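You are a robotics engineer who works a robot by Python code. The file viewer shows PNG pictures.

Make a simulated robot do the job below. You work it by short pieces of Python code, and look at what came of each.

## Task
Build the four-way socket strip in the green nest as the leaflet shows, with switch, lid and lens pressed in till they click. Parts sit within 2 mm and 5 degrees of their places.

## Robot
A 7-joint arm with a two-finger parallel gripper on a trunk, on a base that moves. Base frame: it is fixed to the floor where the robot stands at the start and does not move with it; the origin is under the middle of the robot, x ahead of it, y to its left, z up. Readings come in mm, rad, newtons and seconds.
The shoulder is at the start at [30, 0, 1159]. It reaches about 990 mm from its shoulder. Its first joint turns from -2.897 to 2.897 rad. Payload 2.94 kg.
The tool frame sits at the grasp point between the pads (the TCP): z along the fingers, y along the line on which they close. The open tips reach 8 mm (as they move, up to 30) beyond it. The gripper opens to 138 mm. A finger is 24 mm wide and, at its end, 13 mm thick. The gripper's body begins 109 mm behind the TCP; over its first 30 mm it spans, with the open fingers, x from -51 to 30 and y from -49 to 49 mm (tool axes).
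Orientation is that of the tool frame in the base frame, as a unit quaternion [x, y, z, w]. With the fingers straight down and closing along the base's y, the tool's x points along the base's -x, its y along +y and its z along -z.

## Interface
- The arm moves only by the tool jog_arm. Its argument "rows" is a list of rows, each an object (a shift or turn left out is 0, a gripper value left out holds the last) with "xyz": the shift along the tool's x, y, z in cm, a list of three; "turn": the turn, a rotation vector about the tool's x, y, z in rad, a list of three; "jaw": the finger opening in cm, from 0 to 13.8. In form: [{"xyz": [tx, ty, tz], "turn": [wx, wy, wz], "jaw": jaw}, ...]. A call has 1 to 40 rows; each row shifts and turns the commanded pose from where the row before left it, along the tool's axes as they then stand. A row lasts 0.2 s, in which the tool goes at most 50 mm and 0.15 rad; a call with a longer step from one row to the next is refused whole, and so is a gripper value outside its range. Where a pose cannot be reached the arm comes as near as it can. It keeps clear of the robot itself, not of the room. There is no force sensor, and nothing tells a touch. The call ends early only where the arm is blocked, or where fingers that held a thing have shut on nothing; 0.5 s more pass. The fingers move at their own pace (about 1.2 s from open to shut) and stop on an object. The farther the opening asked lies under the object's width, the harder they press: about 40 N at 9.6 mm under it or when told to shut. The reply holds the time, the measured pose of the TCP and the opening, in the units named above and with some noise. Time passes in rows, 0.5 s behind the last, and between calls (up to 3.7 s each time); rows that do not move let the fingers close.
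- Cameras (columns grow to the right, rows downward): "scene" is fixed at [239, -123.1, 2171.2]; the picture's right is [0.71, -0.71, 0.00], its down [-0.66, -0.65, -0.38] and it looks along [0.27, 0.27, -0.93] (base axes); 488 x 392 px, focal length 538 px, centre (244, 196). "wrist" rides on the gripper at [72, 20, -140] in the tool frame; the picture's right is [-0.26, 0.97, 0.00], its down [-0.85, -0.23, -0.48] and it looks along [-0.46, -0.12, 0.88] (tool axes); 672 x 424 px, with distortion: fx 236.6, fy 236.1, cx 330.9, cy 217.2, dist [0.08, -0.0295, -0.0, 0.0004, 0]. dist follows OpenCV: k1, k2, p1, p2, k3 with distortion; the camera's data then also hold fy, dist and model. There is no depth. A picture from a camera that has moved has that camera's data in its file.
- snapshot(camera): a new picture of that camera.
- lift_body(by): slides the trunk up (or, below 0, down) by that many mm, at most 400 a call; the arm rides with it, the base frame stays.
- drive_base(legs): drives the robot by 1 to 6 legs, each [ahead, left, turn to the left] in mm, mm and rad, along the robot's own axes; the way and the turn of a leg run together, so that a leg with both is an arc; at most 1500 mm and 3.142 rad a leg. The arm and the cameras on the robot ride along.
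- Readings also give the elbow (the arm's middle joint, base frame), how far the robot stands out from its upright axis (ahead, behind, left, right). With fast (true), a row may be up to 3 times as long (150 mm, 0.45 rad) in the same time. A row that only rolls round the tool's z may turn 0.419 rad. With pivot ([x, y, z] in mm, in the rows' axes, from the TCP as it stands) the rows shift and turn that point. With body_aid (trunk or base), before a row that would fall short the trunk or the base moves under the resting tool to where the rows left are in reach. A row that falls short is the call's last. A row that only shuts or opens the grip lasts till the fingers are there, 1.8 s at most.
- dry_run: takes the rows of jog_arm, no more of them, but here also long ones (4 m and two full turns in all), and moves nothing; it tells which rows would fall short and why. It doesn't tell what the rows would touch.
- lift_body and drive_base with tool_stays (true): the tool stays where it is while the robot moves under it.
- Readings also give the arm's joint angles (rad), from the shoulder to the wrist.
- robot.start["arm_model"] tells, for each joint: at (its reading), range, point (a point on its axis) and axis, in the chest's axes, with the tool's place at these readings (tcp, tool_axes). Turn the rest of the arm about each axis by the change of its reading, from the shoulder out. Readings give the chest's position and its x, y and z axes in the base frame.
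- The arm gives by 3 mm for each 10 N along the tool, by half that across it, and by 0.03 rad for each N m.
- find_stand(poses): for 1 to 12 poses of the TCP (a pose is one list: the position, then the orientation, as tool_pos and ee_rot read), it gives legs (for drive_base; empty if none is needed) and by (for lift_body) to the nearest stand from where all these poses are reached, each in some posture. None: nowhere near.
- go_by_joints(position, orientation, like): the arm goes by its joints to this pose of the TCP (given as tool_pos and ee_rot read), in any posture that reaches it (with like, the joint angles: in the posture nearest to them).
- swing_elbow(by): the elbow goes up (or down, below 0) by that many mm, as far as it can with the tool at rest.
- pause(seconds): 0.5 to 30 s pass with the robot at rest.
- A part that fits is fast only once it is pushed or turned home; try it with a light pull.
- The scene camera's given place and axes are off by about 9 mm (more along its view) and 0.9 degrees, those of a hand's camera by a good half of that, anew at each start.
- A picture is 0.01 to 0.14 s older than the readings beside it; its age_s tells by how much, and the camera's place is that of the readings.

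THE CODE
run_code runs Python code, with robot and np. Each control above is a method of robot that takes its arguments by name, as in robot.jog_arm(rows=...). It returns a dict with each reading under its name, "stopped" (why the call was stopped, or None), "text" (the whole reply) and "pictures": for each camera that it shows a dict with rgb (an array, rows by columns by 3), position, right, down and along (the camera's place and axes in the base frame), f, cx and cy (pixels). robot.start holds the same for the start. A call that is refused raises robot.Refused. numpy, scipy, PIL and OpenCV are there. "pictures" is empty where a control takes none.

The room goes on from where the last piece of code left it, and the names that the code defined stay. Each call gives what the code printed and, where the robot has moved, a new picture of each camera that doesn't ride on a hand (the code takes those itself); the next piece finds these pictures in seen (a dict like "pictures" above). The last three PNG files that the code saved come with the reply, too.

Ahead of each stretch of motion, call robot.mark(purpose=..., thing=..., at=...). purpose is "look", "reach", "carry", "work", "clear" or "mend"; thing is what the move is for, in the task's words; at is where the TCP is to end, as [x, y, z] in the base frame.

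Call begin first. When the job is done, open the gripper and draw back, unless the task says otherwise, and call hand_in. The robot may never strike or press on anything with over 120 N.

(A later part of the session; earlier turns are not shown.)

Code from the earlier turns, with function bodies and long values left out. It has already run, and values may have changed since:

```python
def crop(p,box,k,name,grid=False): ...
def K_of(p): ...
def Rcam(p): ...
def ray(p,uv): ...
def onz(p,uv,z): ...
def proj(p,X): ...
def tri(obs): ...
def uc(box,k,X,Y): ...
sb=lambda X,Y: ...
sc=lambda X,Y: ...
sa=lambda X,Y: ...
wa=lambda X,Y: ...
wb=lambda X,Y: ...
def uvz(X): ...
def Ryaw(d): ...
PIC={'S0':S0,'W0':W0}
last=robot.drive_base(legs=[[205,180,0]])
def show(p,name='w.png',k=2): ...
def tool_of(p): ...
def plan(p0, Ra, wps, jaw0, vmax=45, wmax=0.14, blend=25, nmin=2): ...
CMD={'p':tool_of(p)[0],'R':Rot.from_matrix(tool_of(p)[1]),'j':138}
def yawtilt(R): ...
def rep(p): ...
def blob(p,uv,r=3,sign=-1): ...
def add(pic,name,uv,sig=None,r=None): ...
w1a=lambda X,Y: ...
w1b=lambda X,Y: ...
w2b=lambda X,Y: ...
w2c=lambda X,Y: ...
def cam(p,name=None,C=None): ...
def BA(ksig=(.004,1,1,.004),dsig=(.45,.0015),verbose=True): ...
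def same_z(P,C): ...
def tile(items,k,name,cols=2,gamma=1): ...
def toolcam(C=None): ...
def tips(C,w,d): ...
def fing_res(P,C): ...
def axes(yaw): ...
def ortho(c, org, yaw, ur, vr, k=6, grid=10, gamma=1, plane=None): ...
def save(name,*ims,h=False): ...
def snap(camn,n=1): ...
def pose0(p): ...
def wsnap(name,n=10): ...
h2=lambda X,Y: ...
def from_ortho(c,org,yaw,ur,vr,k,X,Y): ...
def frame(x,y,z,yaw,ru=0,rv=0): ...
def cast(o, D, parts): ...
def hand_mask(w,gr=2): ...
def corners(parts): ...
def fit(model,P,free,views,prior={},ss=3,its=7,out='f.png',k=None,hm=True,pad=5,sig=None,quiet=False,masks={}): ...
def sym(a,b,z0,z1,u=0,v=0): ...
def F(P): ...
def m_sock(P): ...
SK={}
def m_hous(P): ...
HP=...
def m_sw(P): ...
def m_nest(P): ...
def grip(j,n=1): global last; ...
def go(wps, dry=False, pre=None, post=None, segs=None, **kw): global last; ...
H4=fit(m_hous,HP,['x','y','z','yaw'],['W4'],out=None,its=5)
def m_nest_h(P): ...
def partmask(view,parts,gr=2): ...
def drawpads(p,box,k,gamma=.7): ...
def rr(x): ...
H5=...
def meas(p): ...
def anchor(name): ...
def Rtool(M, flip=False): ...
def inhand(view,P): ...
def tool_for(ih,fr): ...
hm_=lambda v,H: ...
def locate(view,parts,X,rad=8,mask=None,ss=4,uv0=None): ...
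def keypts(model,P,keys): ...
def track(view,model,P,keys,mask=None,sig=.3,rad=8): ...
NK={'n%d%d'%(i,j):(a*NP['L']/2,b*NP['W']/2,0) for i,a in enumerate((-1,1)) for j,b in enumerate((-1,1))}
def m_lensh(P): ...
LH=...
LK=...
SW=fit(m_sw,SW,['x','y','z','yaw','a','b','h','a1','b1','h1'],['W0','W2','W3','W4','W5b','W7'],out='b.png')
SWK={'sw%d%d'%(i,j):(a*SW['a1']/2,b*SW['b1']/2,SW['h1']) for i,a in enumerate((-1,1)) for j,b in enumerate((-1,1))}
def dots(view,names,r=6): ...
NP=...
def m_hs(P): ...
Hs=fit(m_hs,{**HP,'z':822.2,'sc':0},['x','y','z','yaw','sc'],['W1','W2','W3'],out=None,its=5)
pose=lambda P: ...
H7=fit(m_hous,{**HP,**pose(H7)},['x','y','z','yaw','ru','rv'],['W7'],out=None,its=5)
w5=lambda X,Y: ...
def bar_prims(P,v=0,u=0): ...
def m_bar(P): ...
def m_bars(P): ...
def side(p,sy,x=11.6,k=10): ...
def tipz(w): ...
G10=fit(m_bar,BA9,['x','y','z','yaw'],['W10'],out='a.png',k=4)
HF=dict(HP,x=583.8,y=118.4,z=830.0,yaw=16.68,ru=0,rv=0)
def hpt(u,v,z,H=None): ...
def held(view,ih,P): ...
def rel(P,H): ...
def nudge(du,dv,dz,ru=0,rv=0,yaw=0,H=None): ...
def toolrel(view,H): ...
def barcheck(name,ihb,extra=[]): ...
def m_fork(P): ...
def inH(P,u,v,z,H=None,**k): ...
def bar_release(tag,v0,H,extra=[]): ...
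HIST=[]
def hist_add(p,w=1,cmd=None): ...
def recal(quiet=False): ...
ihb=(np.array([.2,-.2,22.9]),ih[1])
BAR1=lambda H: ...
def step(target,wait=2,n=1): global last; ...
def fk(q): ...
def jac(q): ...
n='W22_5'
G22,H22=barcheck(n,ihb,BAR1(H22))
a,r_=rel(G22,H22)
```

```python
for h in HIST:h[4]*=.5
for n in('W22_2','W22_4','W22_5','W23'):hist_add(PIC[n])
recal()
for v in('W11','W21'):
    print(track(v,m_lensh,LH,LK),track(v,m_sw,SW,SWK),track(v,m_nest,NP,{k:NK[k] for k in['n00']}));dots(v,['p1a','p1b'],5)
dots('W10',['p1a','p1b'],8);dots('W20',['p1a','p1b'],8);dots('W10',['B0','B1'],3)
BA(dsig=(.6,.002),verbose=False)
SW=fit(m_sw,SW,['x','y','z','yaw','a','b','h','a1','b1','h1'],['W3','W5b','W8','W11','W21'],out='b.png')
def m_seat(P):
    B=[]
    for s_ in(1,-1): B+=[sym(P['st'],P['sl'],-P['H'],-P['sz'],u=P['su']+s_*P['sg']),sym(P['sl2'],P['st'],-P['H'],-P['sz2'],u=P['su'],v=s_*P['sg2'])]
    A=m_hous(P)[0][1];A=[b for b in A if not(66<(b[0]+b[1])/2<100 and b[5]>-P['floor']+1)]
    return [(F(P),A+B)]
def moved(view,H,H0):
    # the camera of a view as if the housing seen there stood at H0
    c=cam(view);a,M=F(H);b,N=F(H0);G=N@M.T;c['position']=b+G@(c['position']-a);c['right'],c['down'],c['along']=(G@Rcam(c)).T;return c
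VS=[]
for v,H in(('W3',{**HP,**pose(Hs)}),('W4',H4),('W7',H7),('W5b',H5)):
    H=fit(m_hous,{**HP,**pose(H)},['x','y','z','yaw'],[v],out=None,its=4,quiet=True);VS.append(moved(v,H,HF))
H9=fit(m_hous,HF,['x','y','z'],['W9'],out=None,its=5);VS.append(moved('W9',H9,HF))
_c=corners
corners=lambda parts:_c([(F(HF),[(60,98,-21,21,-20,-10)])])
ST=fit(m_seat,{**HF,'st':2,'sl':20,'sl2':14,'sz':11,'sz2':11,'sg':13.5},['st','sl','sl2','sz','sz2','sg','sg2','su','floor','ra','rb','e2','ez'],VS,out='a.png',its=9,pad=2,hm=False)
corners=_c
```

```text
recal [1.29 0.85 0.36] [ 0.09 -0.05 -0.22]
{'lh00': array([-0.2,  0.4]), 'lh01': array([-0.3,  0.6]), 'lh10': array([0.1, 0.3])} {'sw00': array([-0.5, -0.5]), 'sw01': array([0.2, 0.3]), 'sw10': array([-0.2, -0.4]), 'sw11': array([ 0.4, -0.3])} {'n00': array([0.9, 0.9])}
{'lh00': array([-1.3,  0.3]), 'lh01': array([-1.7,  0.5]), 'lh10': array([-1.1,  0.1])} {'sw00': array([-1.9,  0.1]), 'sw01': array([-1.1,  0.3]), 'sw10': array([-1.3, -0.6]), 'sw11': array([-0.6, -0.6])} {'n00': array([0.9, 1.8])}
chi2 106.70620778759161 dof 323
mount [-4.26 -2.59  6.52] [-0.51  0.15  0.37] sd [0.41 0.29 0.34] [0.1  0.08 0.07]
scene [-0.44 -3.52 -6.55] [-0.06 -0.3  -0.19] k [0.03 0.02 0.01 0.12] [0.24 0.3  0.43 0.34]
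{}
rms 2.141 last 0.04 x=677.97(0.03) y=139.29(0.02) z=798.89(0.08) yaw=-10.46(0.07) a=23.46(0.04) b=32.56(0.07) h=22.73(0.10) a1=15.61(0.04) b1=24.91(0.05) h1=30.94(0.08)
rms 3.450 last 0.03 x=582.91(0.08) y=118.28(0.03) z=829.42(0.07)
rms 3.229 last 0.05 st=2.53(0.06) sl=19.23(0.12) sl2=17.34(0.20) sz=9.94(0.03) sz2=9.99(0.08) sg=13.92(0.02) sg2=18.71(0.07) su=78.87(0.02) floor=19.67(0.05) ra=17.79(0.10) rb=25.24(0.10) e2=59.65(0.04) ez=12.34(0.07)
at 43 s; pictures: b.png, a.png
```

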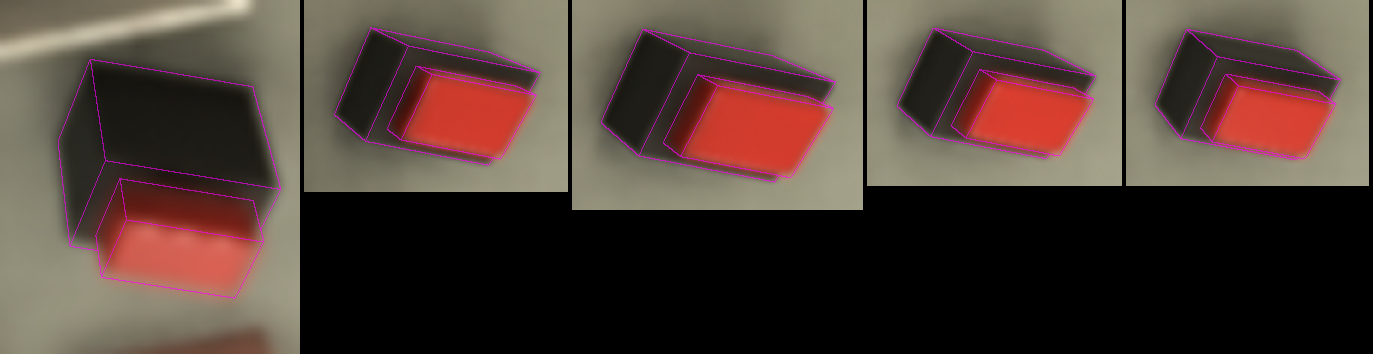

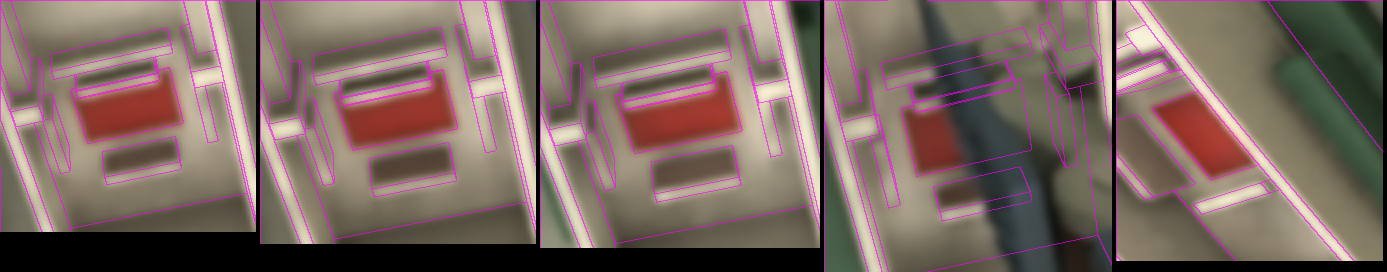

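```python
HP.update({k:ST[k] for k in['sz','sz2','sg','sg2','su','floor','ra','rb','e2','ez']});HF.update({k:ST[k] for k in['sz','sz2','sg','sg2','su','floor','ra','rb','e2','ez']})
def m_hous(P):
    L,W,H,t=P['L'],P['W'],P['H'],P['t'];B=[]
    for s_ in(1,-1):
        B+=[sym(L,t,-H,0,v=s_*(W-t)/2),sym(t,W-2*t,-H,0,u=s_*(L-t)/2)]
        B+=[sym(P['rw'],W/2-t-P['ri'],-H,-P['rz'],u=P['r0']+i*P['pitch'],v=s_*(W/2-t+P['ri'])/2) for i in range(5)]
        B+=[sym(4*P['pitch'],W/2-t-P['li'],-H,-P['lz'],u=P['r0']+2*P['pitch'],v=s_*(W/2-t+P['li'])/2)]
        B+=[sym(10,2.2,-H,-P['fz'],u=P[k],v=s_*P['fv']+e*P['fg']) for k in('f1','f2') for e in(1,-1)]
        B+=[sym(2.4,19.2,-H,-P['sz'],u=P['su']+s_*P['sg']),sym(17,2.4,-H,-P['sz2'],u=P['su'],v=s_*P['sg2'])]
    B+=[sym(2.4,29,-H,-P['ez'],u=P['e1']),sym(2.4,29,-H,-P['ez'],u=P['e2']),sym(L-2*t,W-2*t,-H,-P['floor']),sym(P['ra'],P['rb'],-H,-P['floor']+.2,u=P['su'])]
    return [(F(P),B)]
HF.update(x=583.9,y=118.5,z=830.1,yaw=16.78,H=23.3)
t,M=F(SW);pg=np.array([t[0],t[1],853.0]);p=CMD['p']
robot.mark(purpose='reach',thing='switch',at=[float(a) for a in pg])
go([(p+[10,0,16],None),(pg+[0,0,24],Rtool(M),42)],vmax=32,blend=10,segs=[([(pg,None)],dict(vmax=14))],post=0)
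W24=wsnap('W24');show(W24);hist_add(W24)
S24=fit(m_sw,SW,['x','y','z','yaw'],['W24'],out='a.png');ihs=inhand('W24',S24);print(ihs[0],ihs[1]*57.3)
```

```text
rows 10 t 45.8 cmd [677.97 139.29 853.  ] err [-1.07 -1.09 -1.2 ] rot err deg [-0.22  0.26  0.16] w 26.0 stopped None q [-0.293, 0.735, -0.475, 1.988, 0.604, 0.564, 1.157] trunk [-379.0, 74.0]
  cam pose - cmd [-2.34  1.34  0.02] [-0.11  0.16  0.05]
rms 1.741 last 0.19 x=676.46(0.13) y=139.55(0.12) z=797.92(0.32) yaw=-10.26(0.24)
[ 0.23 -0.28 54.69] [[-57.3    0.13  -0.13]
 [  0.13  57.3   -0.12]
 [  0.13  -0.12 -57.3 ]]
at 46 s; pictures: scene, w.png, a.png
```

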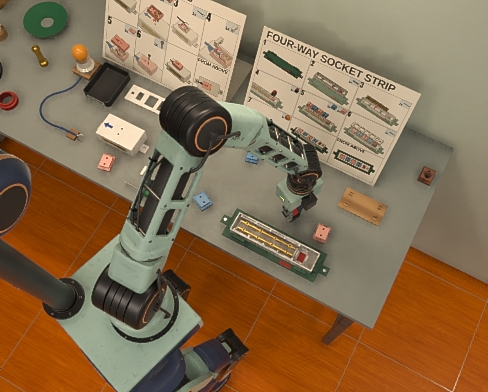

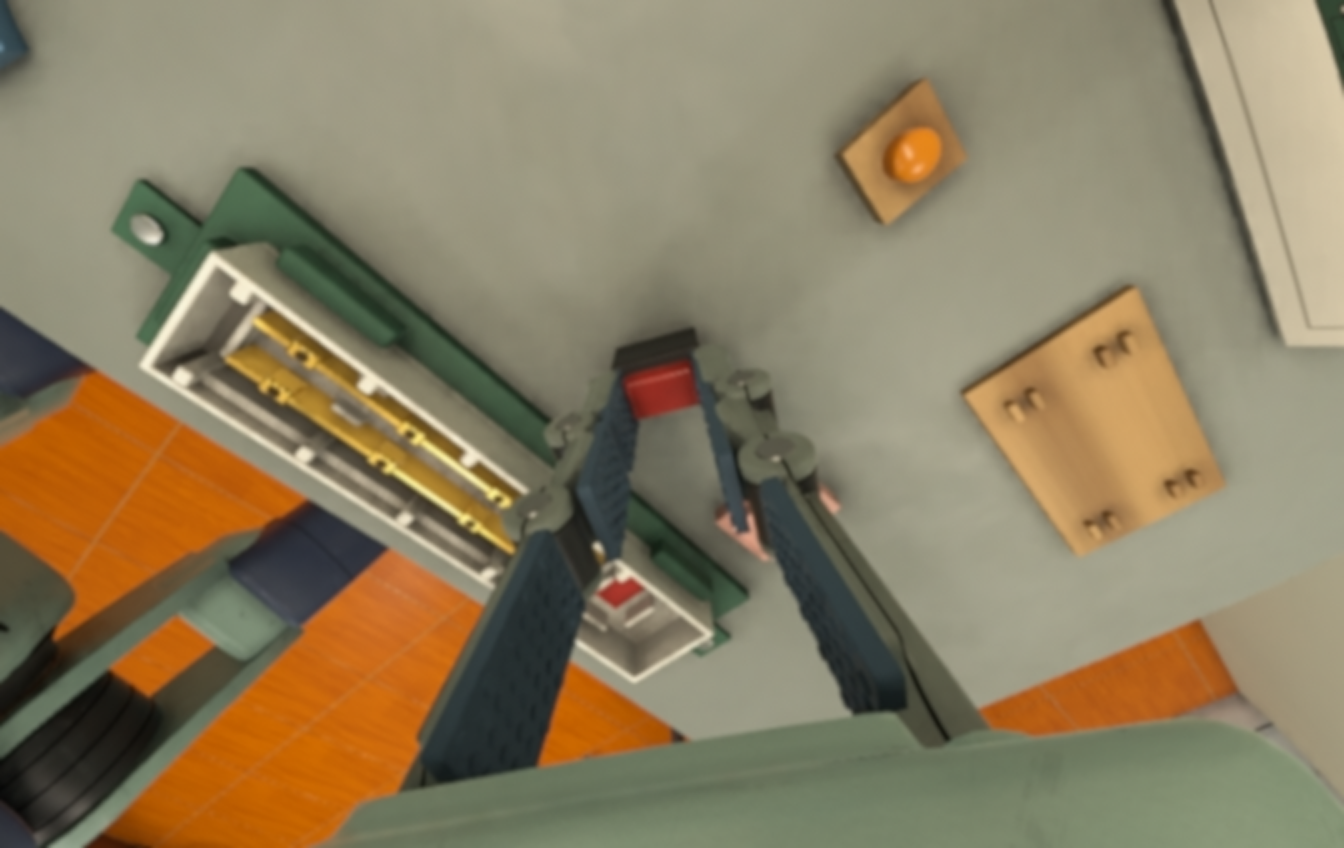

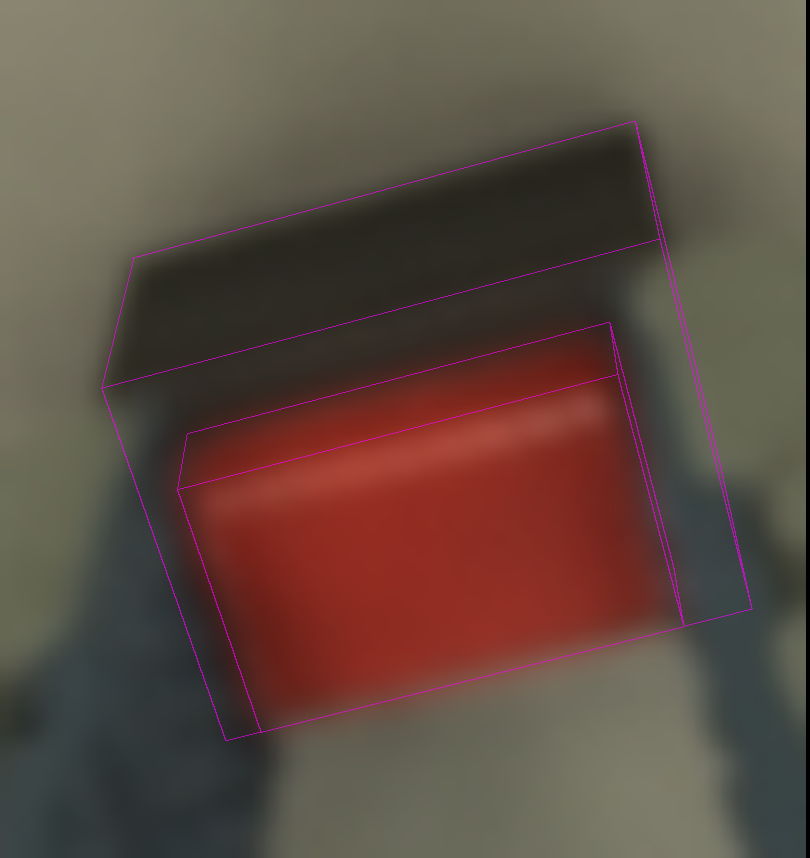

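```python
S24=fit(m_sw,SW,['x','y','yaw'],['W24'],out=None);ihs=inhand('W24',S24);print(ihs[0])
G10['h']=13.3
BARS=lambda H:m_bar(inH(G10,-23.04,-9.85,-6.7,H))+m_bar(inH(G10,-23.14,9.7,-6.7,H))
H24=fit(lambda P:m_hous(P)+BARS(P),HF,['x','y','z','yaw'],['W24'],out=None,its=5)
for v0,k in((-9.85,1),(9.7,0)):
    G=inH(G10,-23,v0,-6.7,H24);G=fit(lambda P:m_bar(P)+[BARS(H24)[k]]+m_hous(H24),G,['x','y','z','yaw','ru','rv'],['W24'],out='b.png',k=6,masks={'W24':~partmask('W24',BARS(H24),6)},prior={'x':.5,'y':.5},its=5);print(rel(G,H24))
recal()
pt,Rt=tool_for(ihs,F(inH(SW,79,0,-5)));Rt=Rtool(F(HF)[1]);p=CMD['p'];print(pt)
robot.mark(purpose='carry',thing='switch into its seat',at=[float(a) for a in pt-[0,0,15]])
go([(p+[0,0,46],None),(pt+[0,0,20],Rt)],vmax=32,blend=12,segs=[([(pt,None)],dict(vmax=12))])
W25=wsnap('W25');show(W25);hist_add(W25)
S25=held('W25',ihs,SW)
H25=fit(lambda P:m_hous(P)+BARS(P),HF,['x','y','z','yaw'],['W25'],out=None,masks={'W25':partmask('W25',m_sw(S25),3)},its=5)
print(rel(S25,H25),toolrel('W25',H25))
S25=fit(lambda P:m_sw(P)+m_hous(H25),S25,['x','y','yaw'],['W25'],out='a.png',masks={'W25':~partmask('W25',m_sw(S25),14)});print(rel(S25,H25))
```

```text
rms 1.748 last 0.03 x=676.71(0.09) y=139.84(0.04) yaw=-10.20(0.24)
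[ 0.56 -0.09 53.72]
rms 3.449 last 0.01 x=583.72(0.03) y=118.99(0.01) z=829.65(0.03) yaw=16.63(0.01)
rms 3.900 last 0.55 x=567.47(0.15) y=138.16(0.06) z=822.26(0.16) yaw=16.08(0.13) ru=0.49(0.37) rv=0.62(0.13)
(array([-23.01, -10.09,  -7.39]), array([ 0.49,  0.62, -0.54]))
rms 3.868 last 0.65 x=586.94(0.17) y=144.10(0.07) z=823.16(0.21) yaw=16.80(0.15) ru=-1.83(0.41) rv=-0.36(0.18)
(array([-23.14,  10.27,  -6.5 ]), array([-1.83, -0.37,  0.17]))
recal [-0.22  0.04 -0.12] [-0.02  0.03  0.02]
[607.02  42.51 878.82]
rows 10 t 48.2 cmd [607.02  42.51 878.82] err [ 0.28 -1.51  1.08] rot err deg [-0.02  0.16  0.05] w 26.0 stopped None q [0.021, 0.571, -0.398, 2.154, 0.452, 0.497, 0.518] trunk [-379.0, 74.0]
  cam pose - cmd [-0.75 -0.1   0.72] [ 0.05  0.11 -0.01]
rms 2.629 last 0.02 x=584.48(0.01) y=119.66(0.01) z=830.06(0.03) yaw=16.54(0.01)
(array([80.26, -0.83, -4.36]), array([0.04, 0.17, 0.45])) (array([80.85, -0.66, 49.36]), array([-0.08,  0.03,  0.25]))
rms 2.238 last 0.08 x=606.64(0.30) y=42.43(0.12) yaw=16.76(0.54)
(array([80.34, -0.74, -4.36]), array([0.04, 0.17, 0.22]))
at 48 s; pictures: scene, b.png, w.png, a.png
```

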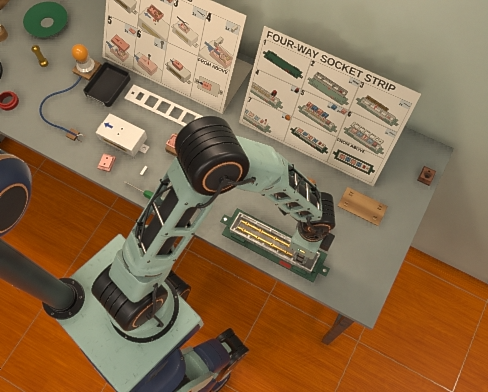

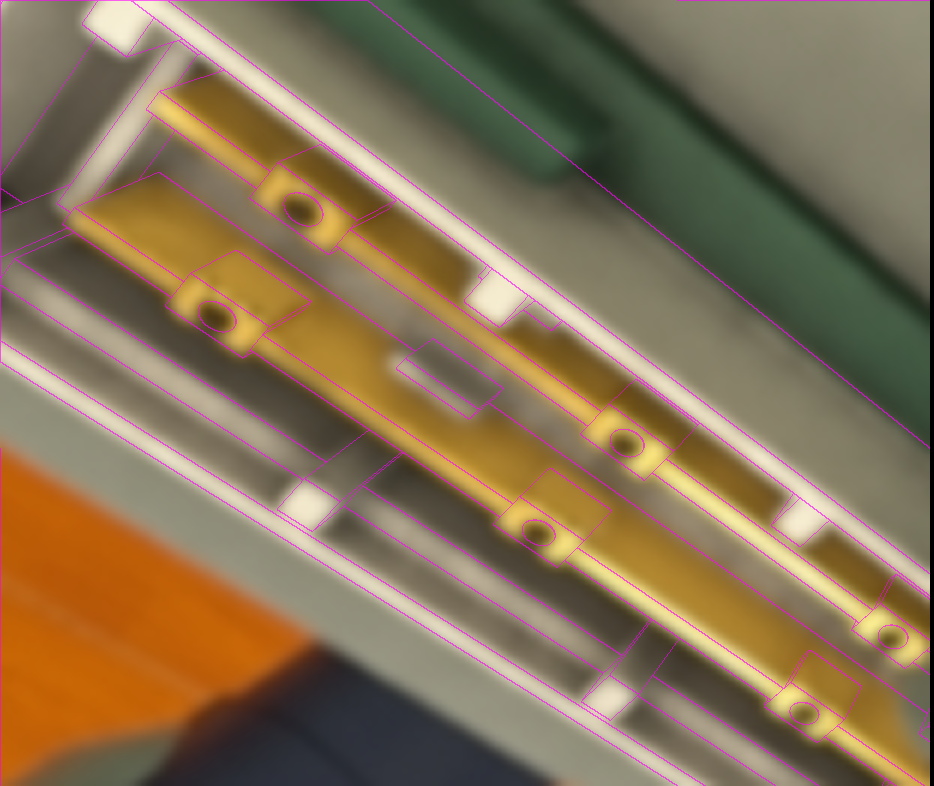

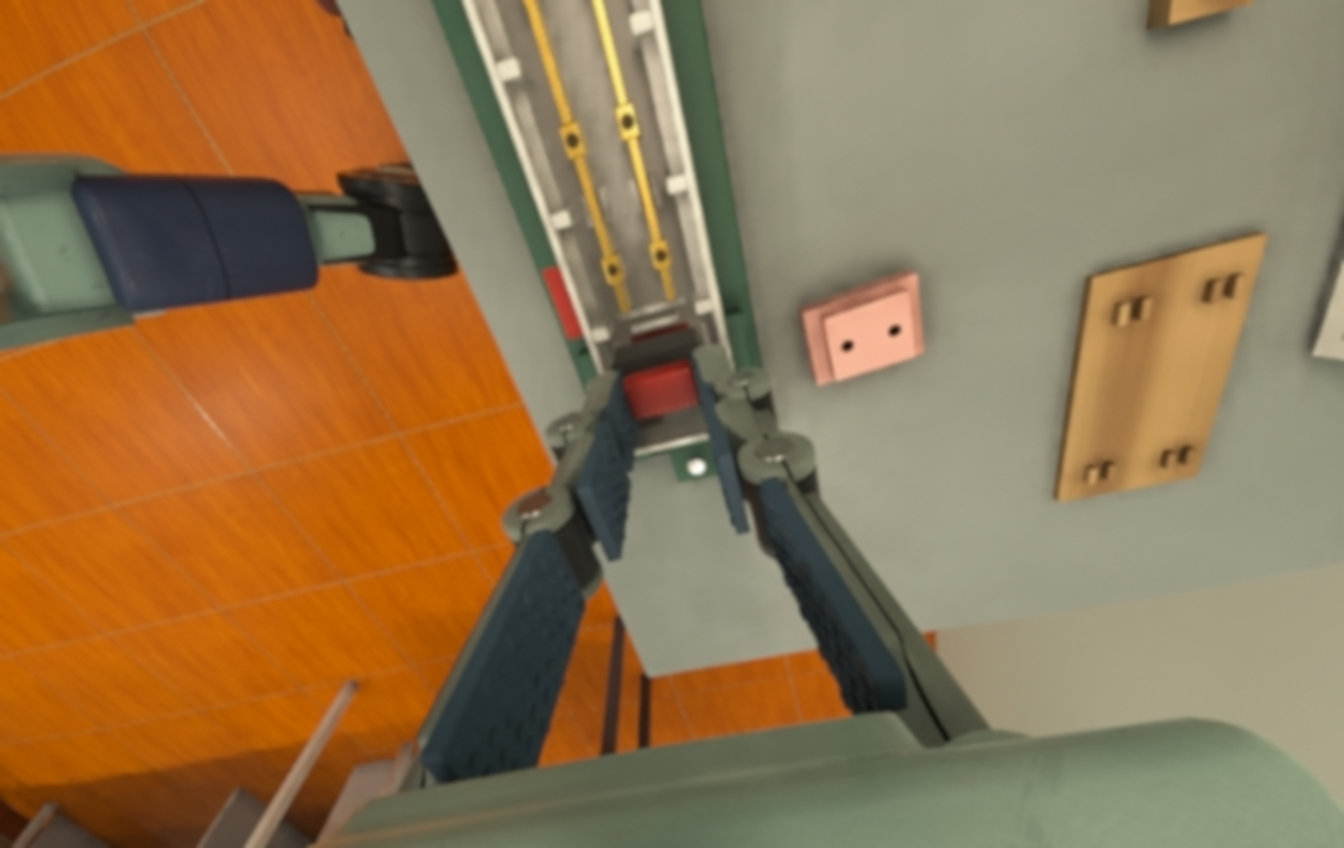

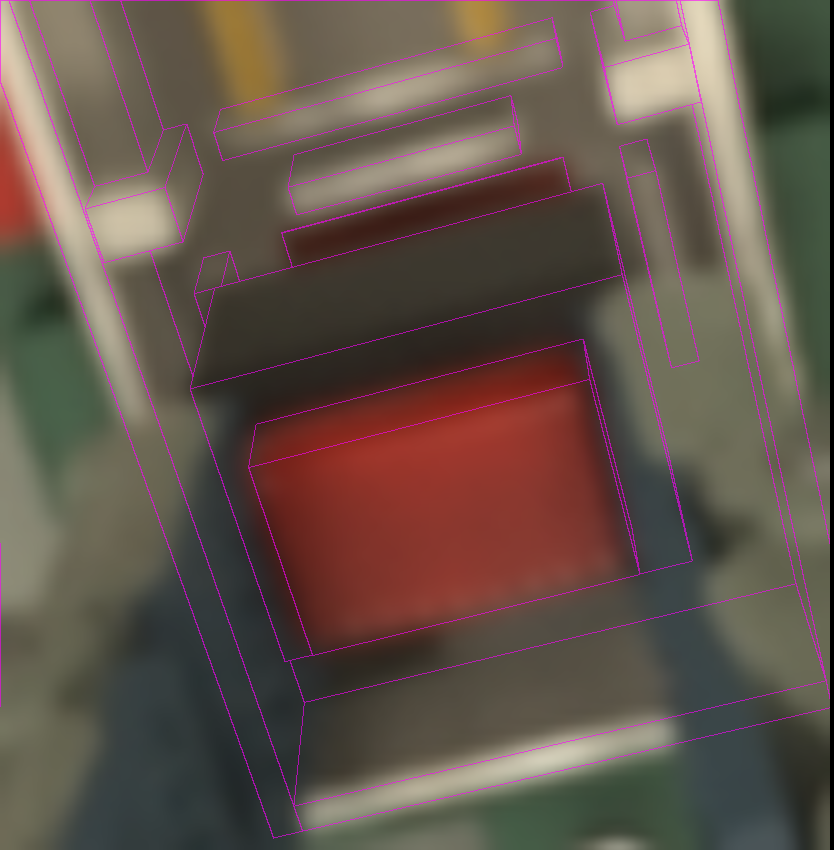

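```python
def hfit(name,occ,extra=None,free=('x','y','z','yaw'),H0=None,out=None):
    ex=extra or BARS
    return fit(lambda P:m_hous(P)+ex(P),H0 or HF,list(free),[name],out=out,masks={name:partmask(name,occ,3)} if occ else {},its=6)
def swcheck(name):
    S=held(name,ihs,SW);H=hfit(name,m_sw(S));print('by grip',rel(S,H),'tool',toolrel(name,H))
    S=fit(lambda P:m_sw(P)+m_hous(H),S,['z','rv'],[name],out='a.png',masks={name:~partmask(name,m_sw(S),14)});print('seen',rel(S,H),inhand(name,S)[0]);return S,H
go([nudge(-1.2,.75,-3,0,-.1,-.25),nudge(-1.2,.75,-11,0,-.1,-.25)],vmax=4,blend=.5)
W26=wsnap('W26');S26,H26=swcheck('W26')
```

```text
rows 5 t 49.5 cmd [607.4   43.87 867.82] err [-0.5  -1.17  2.68] rot err deg [0.16 0.12 0.21] w 26.0 stopped None q [0.035, 0.593, -0.377, 2.154, 0.468, 0.476, 0.508] trunk [-379.0, 74.0]
  cam pose - cmd [-1.45 -1.48  3.26] [0.26 0.14 0.23]
rms 2.928 last 0.03 x=584.00(0.01) y=119.28(0.02) z=829.40(0.03) yaw=16.32(0.01)
by grip (array([ 79.  ,   0.25, -13.32]), array([0.08, 0.19, 0.55])) tool (array([79.61,  0.39, 40.4 ]), array([-0.04,  0.06,  0.35]))
rms 2.352 last 0.13 z=815.68(0.47) rv=0.60(0.46)
seen (array([ 79.  ,   0.25, -13.73]), array([0.08, 0.6 , 0.55])) [ 0.56 -0.09 54.13]
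at 50 s; pictures: scene, a.png
```

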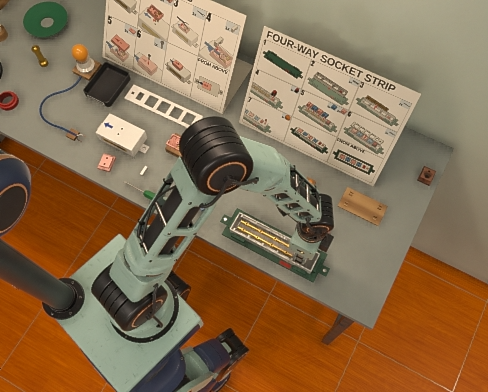

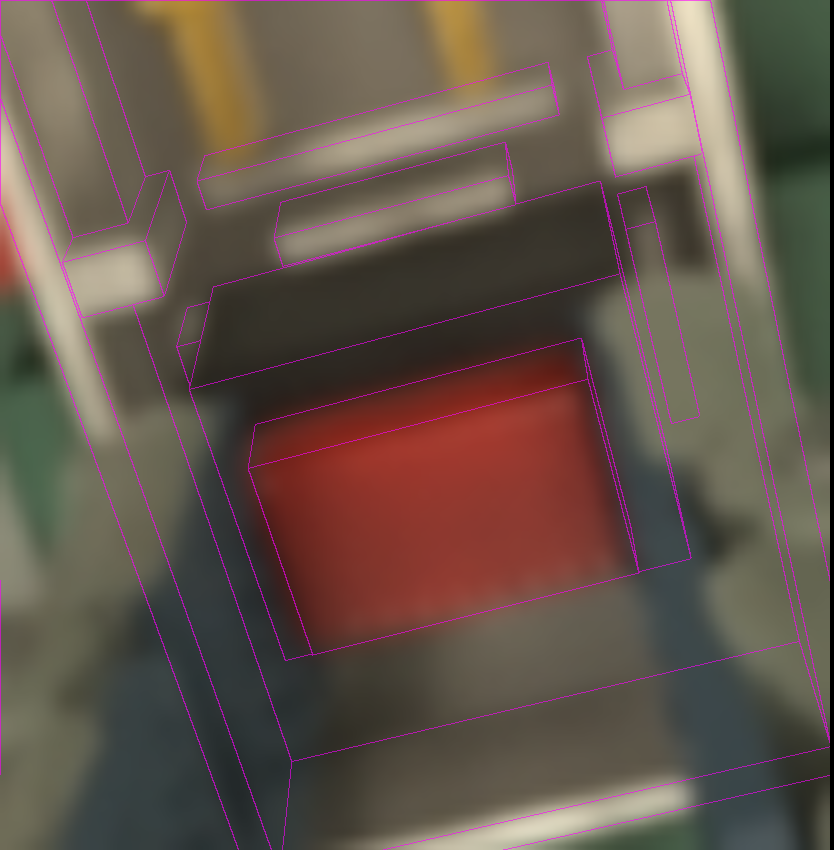

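```python
robot.mark(purpose='work',thing='switch, pressed in till it clicks',at=[float(a) for a in hpt(79.6,0,34)])
go([nudge(0,0,-12)],vmax=4)
W27=wsnap('W27');W27['P0']=(meas(W27)[0],meas(W27)[1].as_matrix());S27,H27=swcheck('W27')
```

```text
rows 5 t 50.7 cmd [607.4   43.87 855.82] err [ 0.2  -1.57  8.58] rot err deg [0.26 0.05 0.21] w 26.0 stopped None q [0.045, 0.611, -0.365, 2.15, 0.48, 0.463, 0.497] trunk [-379.0, 74.0]
  cam pose - cmd [-0.37 -1.09  7.96] [0.34 0.15 0.23]
rms 2.874 last 0.02 x=584.36(0.01) y=118.90(0.02) z=829.91(0.03) yaw=16.45(0.01)
by grip (array([ 78.98,   0.28, -19.53]), array([0.11, 0.35, 0.49])) tool (array([79.73,  0.39, 34.18]), array([-0.01,  0.21,  0.3 ]))
rms 2.513 last 0.37 z=810.25(0.55) rv=0.62(0.48)
seen (array([ 78.98,   0.28, -19.66]), array([0.11, 0.62, 0.49])) [ 0.56 -0.09 53.85]
at 51 s; pictures: scene, a.png
```

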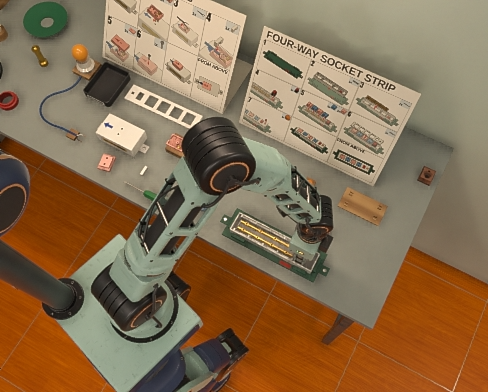

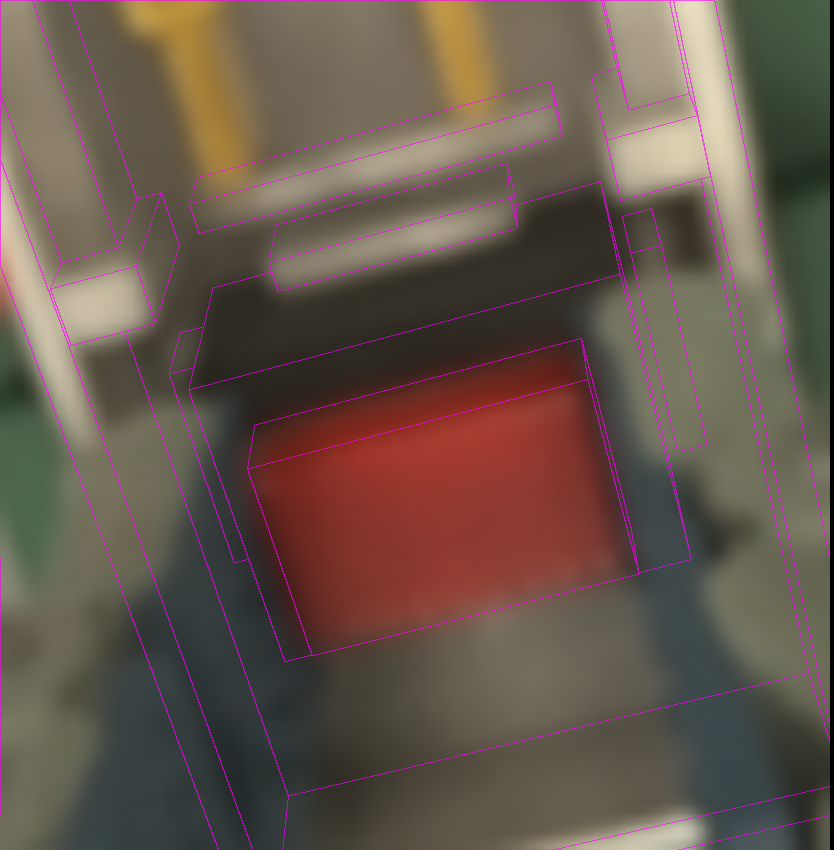

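```python
robot.mark(purpose='work',thing='switch, light pull to check',at=[float(a) for a in CMD['p']+[0,0,11]])
go([nudge(0,0,11)],vmax=6)
W28=wsnap('W28');W28['P0']=(meas(W28)[0],meas(W28)[1].as_matrix());S28,H28=swcheck('W28');show(W28)
H28=hfit('W28',m_sw(S28),free=('x','y','z','yaw','rv'),H0=H28);print(rel(held('W28',ihs,SW),H28))
SK['p1']=fit(m_sock,{**SK['b2'],**{k:SK['p1'][k] for k in('x','y','yaw')},'y':50.4,'z':815.8},['x','y','z','yaw'],['W9','W10','W11','W21'],out=None)
for v in('W25','W27','W28'): Q=fit(m_sock,SK['p1'],['x','y','z'],[v],out=None);print(v,cam(v)['T'][0][2]-Q['z'])
```

```text
rows 4 t 52.1 cmd [607.4   43.87 866.82] err [ 0.4  -1.77 -0.12] rot err deg [-0.16  0.07  0.46] w 26.0 stopped None q [0.03, 0.599, -0.375, 2.159, 0.469, 0.461, 0.51] trunk [-379.0, 74.0]
  cam pose - cmd [-0.31 -0.24  1.24] [-0.26  0.09  0.25]
rms 2.994 last 0.06 x=584.43(0.01) y=118.70(0.02) z=832.42(0.03) yaw=16.50(0.01)
by grip (array([ 78.96,   0.31, -18.76]), array([-0.02, -0.14,  0.58])) tool (array([79.25,  0.53, 34.96]), array([-0.14, -0.27,  0.38]))
rms 2.498 last 0.03 z=813.84(0.51) rv=-0.08(0.47)
seen (array([ 78.96,   0.31, -18.58]), array([-0.02, -0.08,  0.58])) [ 0.55 -0.09 53.54]
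rms 2.926 last 0.02 x=584.34(0.01) y=118.81(0.02) z=832.10(0.04) yaw=16.58(0.01) rv=-0.55(0.03)
(array([ 78.9 ,   0.26, -19.21]), array([-0.02,  0.41,  0.5 ]))
rms 1.952 last 0.03 x=694.34(0.01) y=50.34(0.01) z=815.30(0.02) yaw=21.11(0.04)
rms 1.817 last 0.28 x=693.51(0.05) y=51.99(0.03) z=816.92(0.10)
W25 62.49583924800004
rms 1.813 last 0.02 x=694.11(0.04) y=50.81(0.03) z=816.06(0.09)
W27 48.03269983870268
rms 1.886 last 0.03 x=693.83(0.05) y=50.75(0.03) z=817.28(0.09)
W28 50.10395756577236
at 52 s; pictures: scene, a.png, w.png
```

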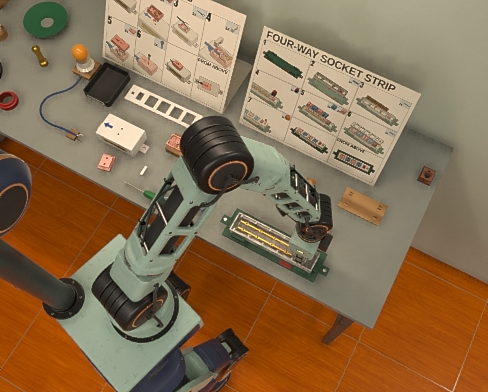

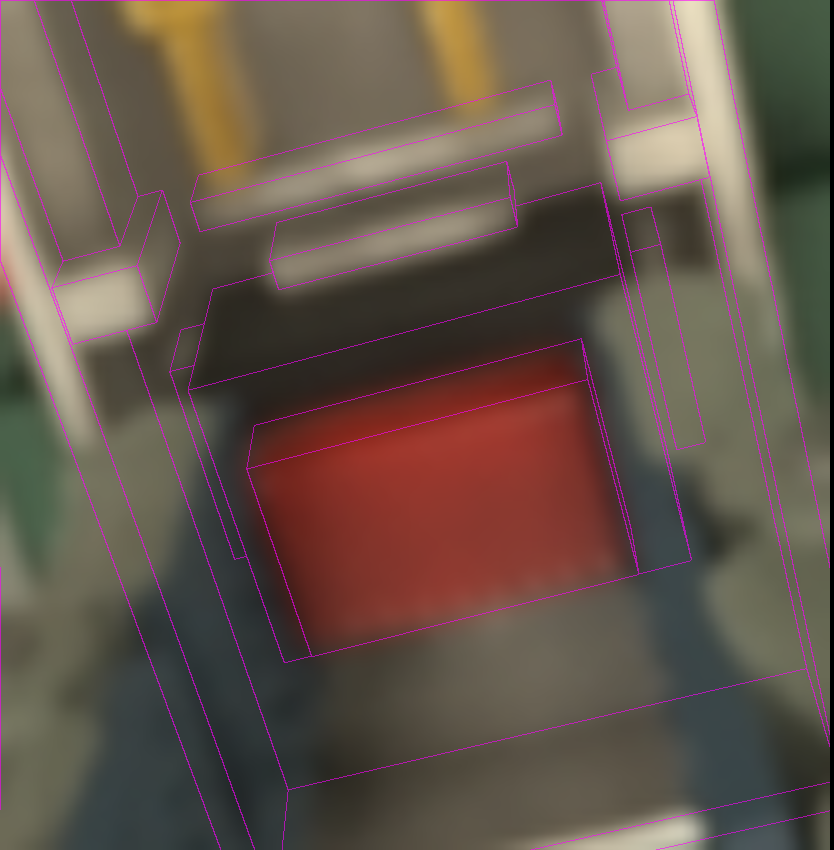

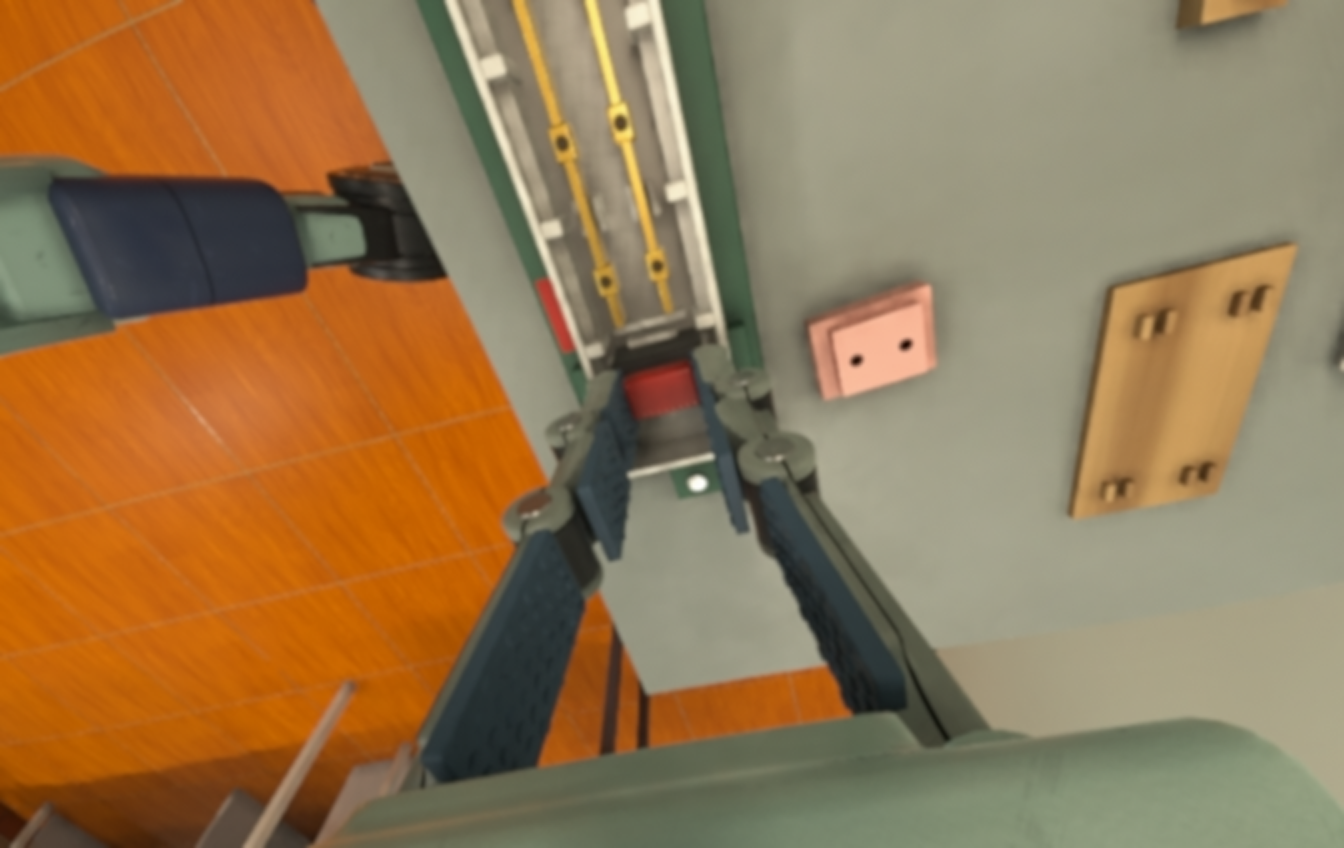

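```python
robot.mark(purpose='clear',thing='switch',at=[float(a) for a in CMD['p']+[0,0,-3]])
go([nudge(0,0,-3)],vmax=6,nmin=1,post=50)
def pick_sock(n,tag,via=(),zg=840.0):
    P=SK[n];t,M=F(P);pg=np.array([t[0],t[1],zg]);p=CMD['p']
    robot.mark(purpose='reach',thing=('pink' if n[0]=='p' else 'blue')+' socket',at=[float(a) for a in pg])
    go([([p[0],p[1],888],None)]+list(via)+[(pg+[0,0,32],Rtool(M))],vmax=42,blend=14,segs=[([(pg,None)],dict(vmax=16))],post=0)
    w=wsnap(tag);show(w);hist_add(w);recal()
    Q=fit(m_sock,P,['x','y','z','yaw'],[tag],out='a.png',prior={'z':.3});ih=inhand(tag,Q);print(ih[0],ih[1][0]*57.3);return ih
SK['p1']['z']=815.7
ih=pick_sock('p1','W29')
```

```text
rows 3 t 53.2 cmd [607.4   43.87 863.82] err [-0.7  -1.57 -1.62] rot err deg [0.1  0.03 0.3 ] w 49.6 stopped None q [0.042, 0.607, -0.367, 2.155, 0.478, 0.456, 0.503] trunk [-379.0, 74.0]
rows 9 t 55.8 cmd [694.34  50.34 840.  ] err [ 0.76 -0.94 -0.4 ] rot err deg [-0.03  0.16  0.08] w 34.1 stopped None q [0.009, 0.789, -0.346, 1.859, 0.454, 0.574, 0.562] trunk [-379.0, 74.0]
  cam pose - cmd [-0.03 -0.11 -0.09] [-0.04  0.29 -0.03]
recal [ 0.01 -0.16  0.01] [-0.01  0.04  0.  ]
rms 1.788 last 0.11 x=694.20(0.03) y=50.00(0.06) z=815.38(0.12) yaw=21.21(0.11)
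[ 0.13 -0.29 24.46] [-57.3    0.08   0.03]
at 56 s; pictures: scene, w.png, a.png
```

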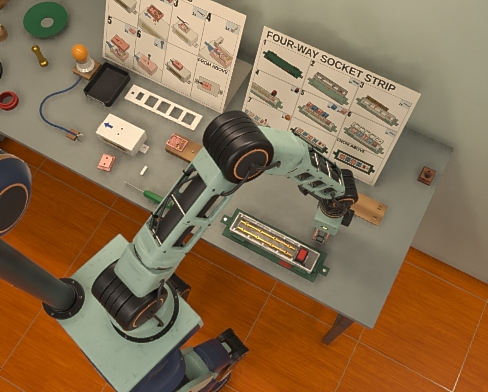

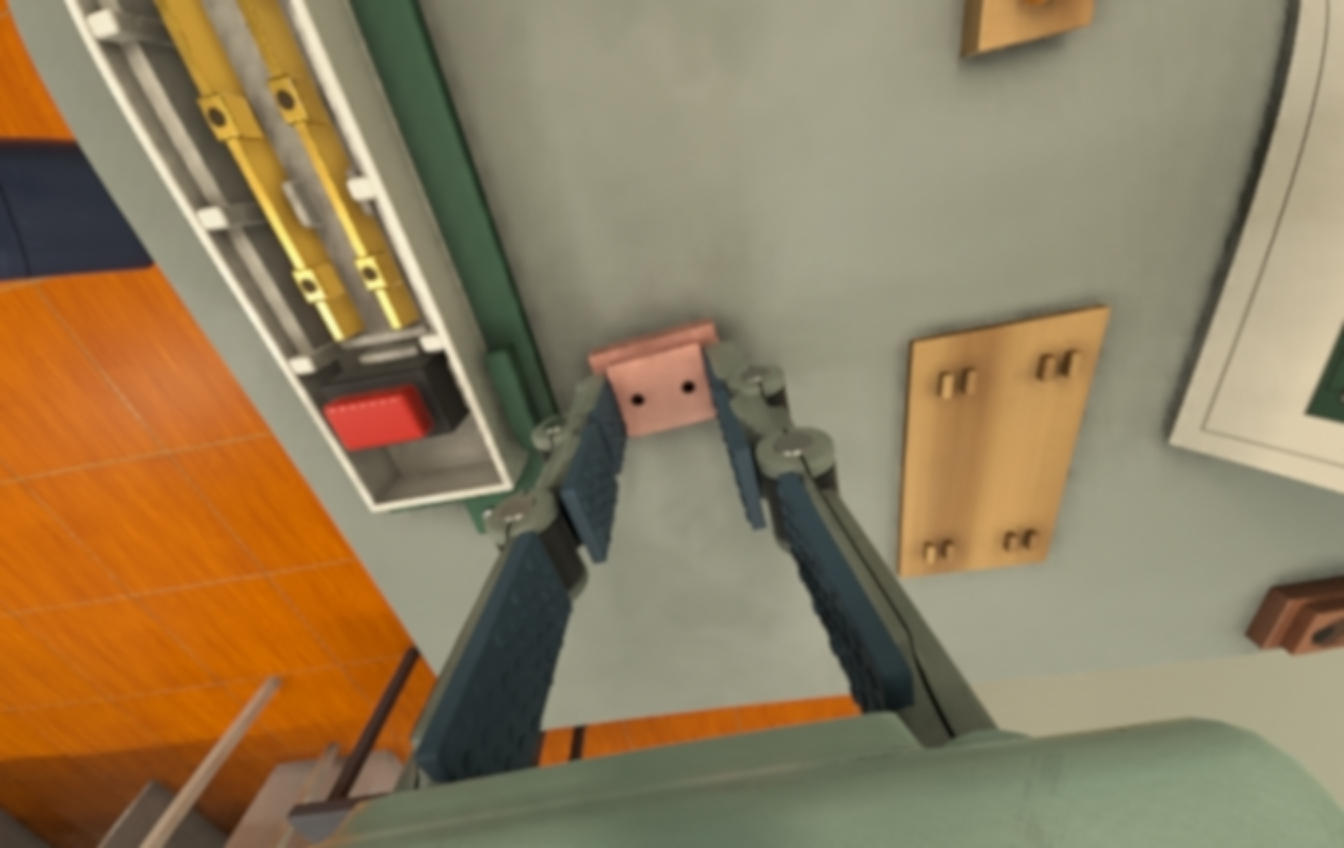

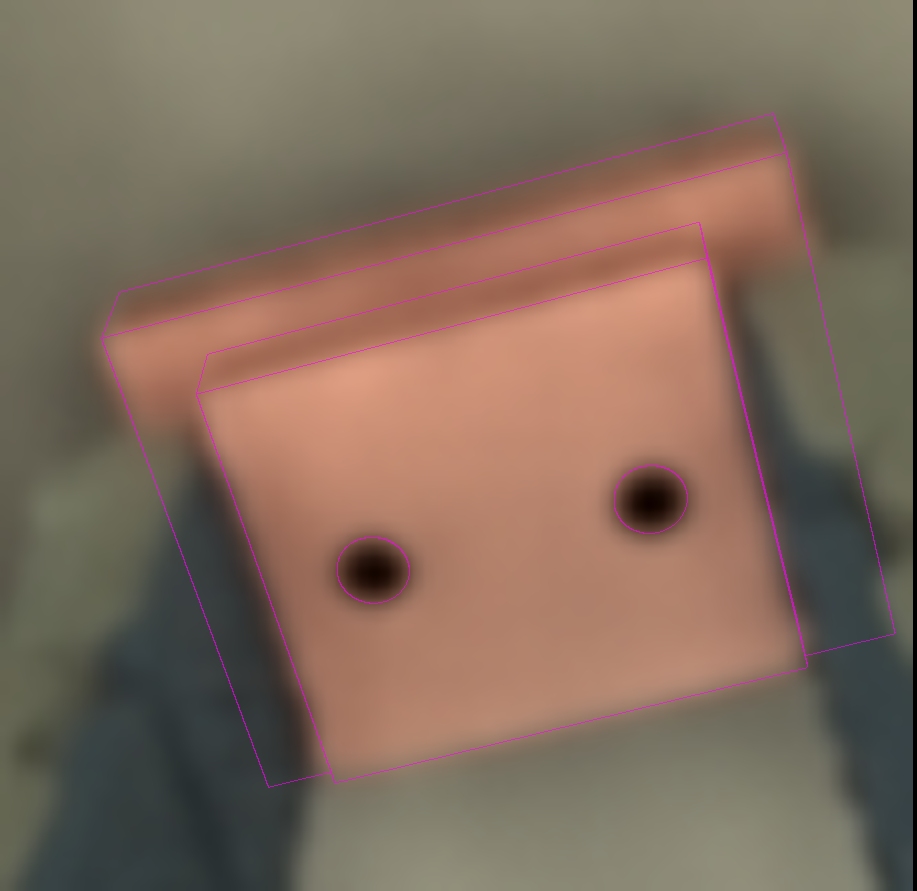

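```python
SOCK=dict(SK['p1'],a=35.8,b=46.8,h=16.8)
PLACED=[]
def INSIDE(H): return BARS(H)+m_sw(inH(SW,79,0.1,-19.7,H))+[m_sock(inH(SOCK,u,v,10,H))[0] for u,v in PLACED]
H29=hfit('W29',None,INSIDE);Q=fit(lambda P:m_sw(P)+m_hous(H29),inH(SW,79,0,-19.7,H29),['x','y','z','yaw'],['W29'],out=None,masks={'W29':~partmask('W29',m_sw(inH(SW,79,0,-19.7,H29)),6)});print(rel(Q,H29))
HF.update(x=584.2,y=118.9,z=830.0,yaw=16.55)
def sockcheck(tag,ih,out='a.png'):
    S=held(tag,ih,SOCK);H=hfit(tag,m_sock(S),INSIDE)
    S=fit(lambda P:m_sock(P)+m_hous(H)+INSIDE(H),S,['x','y','z','yaw'],[tag],out=out,masks={tag:~partmask(tag,m_sock(S),16)},prior={'z':.2},its=5)
    print('socket in housing',rel(S,H),'in hand',inhand(tag,S)[0]);return S,H
def carry_sock(u,ih,tag,col):
    Rt=Rtool(F(HF)[1]);pt=hpt(u,0,21.5)-Rt.apply(ih[0]);p=CMD['p']
    robot.mark(purpose='carry',thing=col+' socket into its pocket',at=[float(a) for a in pt-[0,0,11.5]])
    go([([p[0],p[1],899],None),([pt[0],pt[1],897],Rt)],vmax=40,blend=16,segs=[([(pt,None)],dict(vmax=12))])
    w=wsnap(tag);show(w);hist_add(w);return sockcheck(tag,ih)
S30,H30=carry_sock(-2,ih,'W30','pink')
```

```text
rms 3.103 last 0.01 x=583.72(0.02) y=118.31(0.01) z=829.67(0.03) yaw=16.33(0.01)
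rms 2.211 last 0.05 x=605.50(0.10) y=41.77(0.11) z=809.41(0.17) yaw=17.04(0.19)
(array([ 79.58,  -0.62, -20.26]), array([0. , 0. , 0.7]))
rows 9 t 58.1 cmd [583.95 120.78 875.96] err [ 0.35 -1.78 -0.16] rot err deg [ 0.07  0.09 -0.04] w 34.1 stopped None q [-0.154, 0.508, -0.372, 2.297, 0.469, 0.407, 0.679] trunk [-379.0, 74.0]
  cam pose - cmd [-1.34 -0.13  0.1 ] [ 0.11  0.02 -0.06]
rms 3.198 last 0.02 x=582.99(0.01) y=118.92(0.01) z=829.47(0.03) yaw=16.38(0.01)
rms 3.037 last 0.05 x=583.35(0.06) y=120.00(0.08) z=851.29(0.16) yaw=16.28(0.20)
socket in housing (array([-0.94,  0.65, 21.82]), array([ 0.13,  0.03, -0.1 ])) in hand [-0.08 -0.29 24.65]
at 58 s; pictures: scene, w.png, a.png
```

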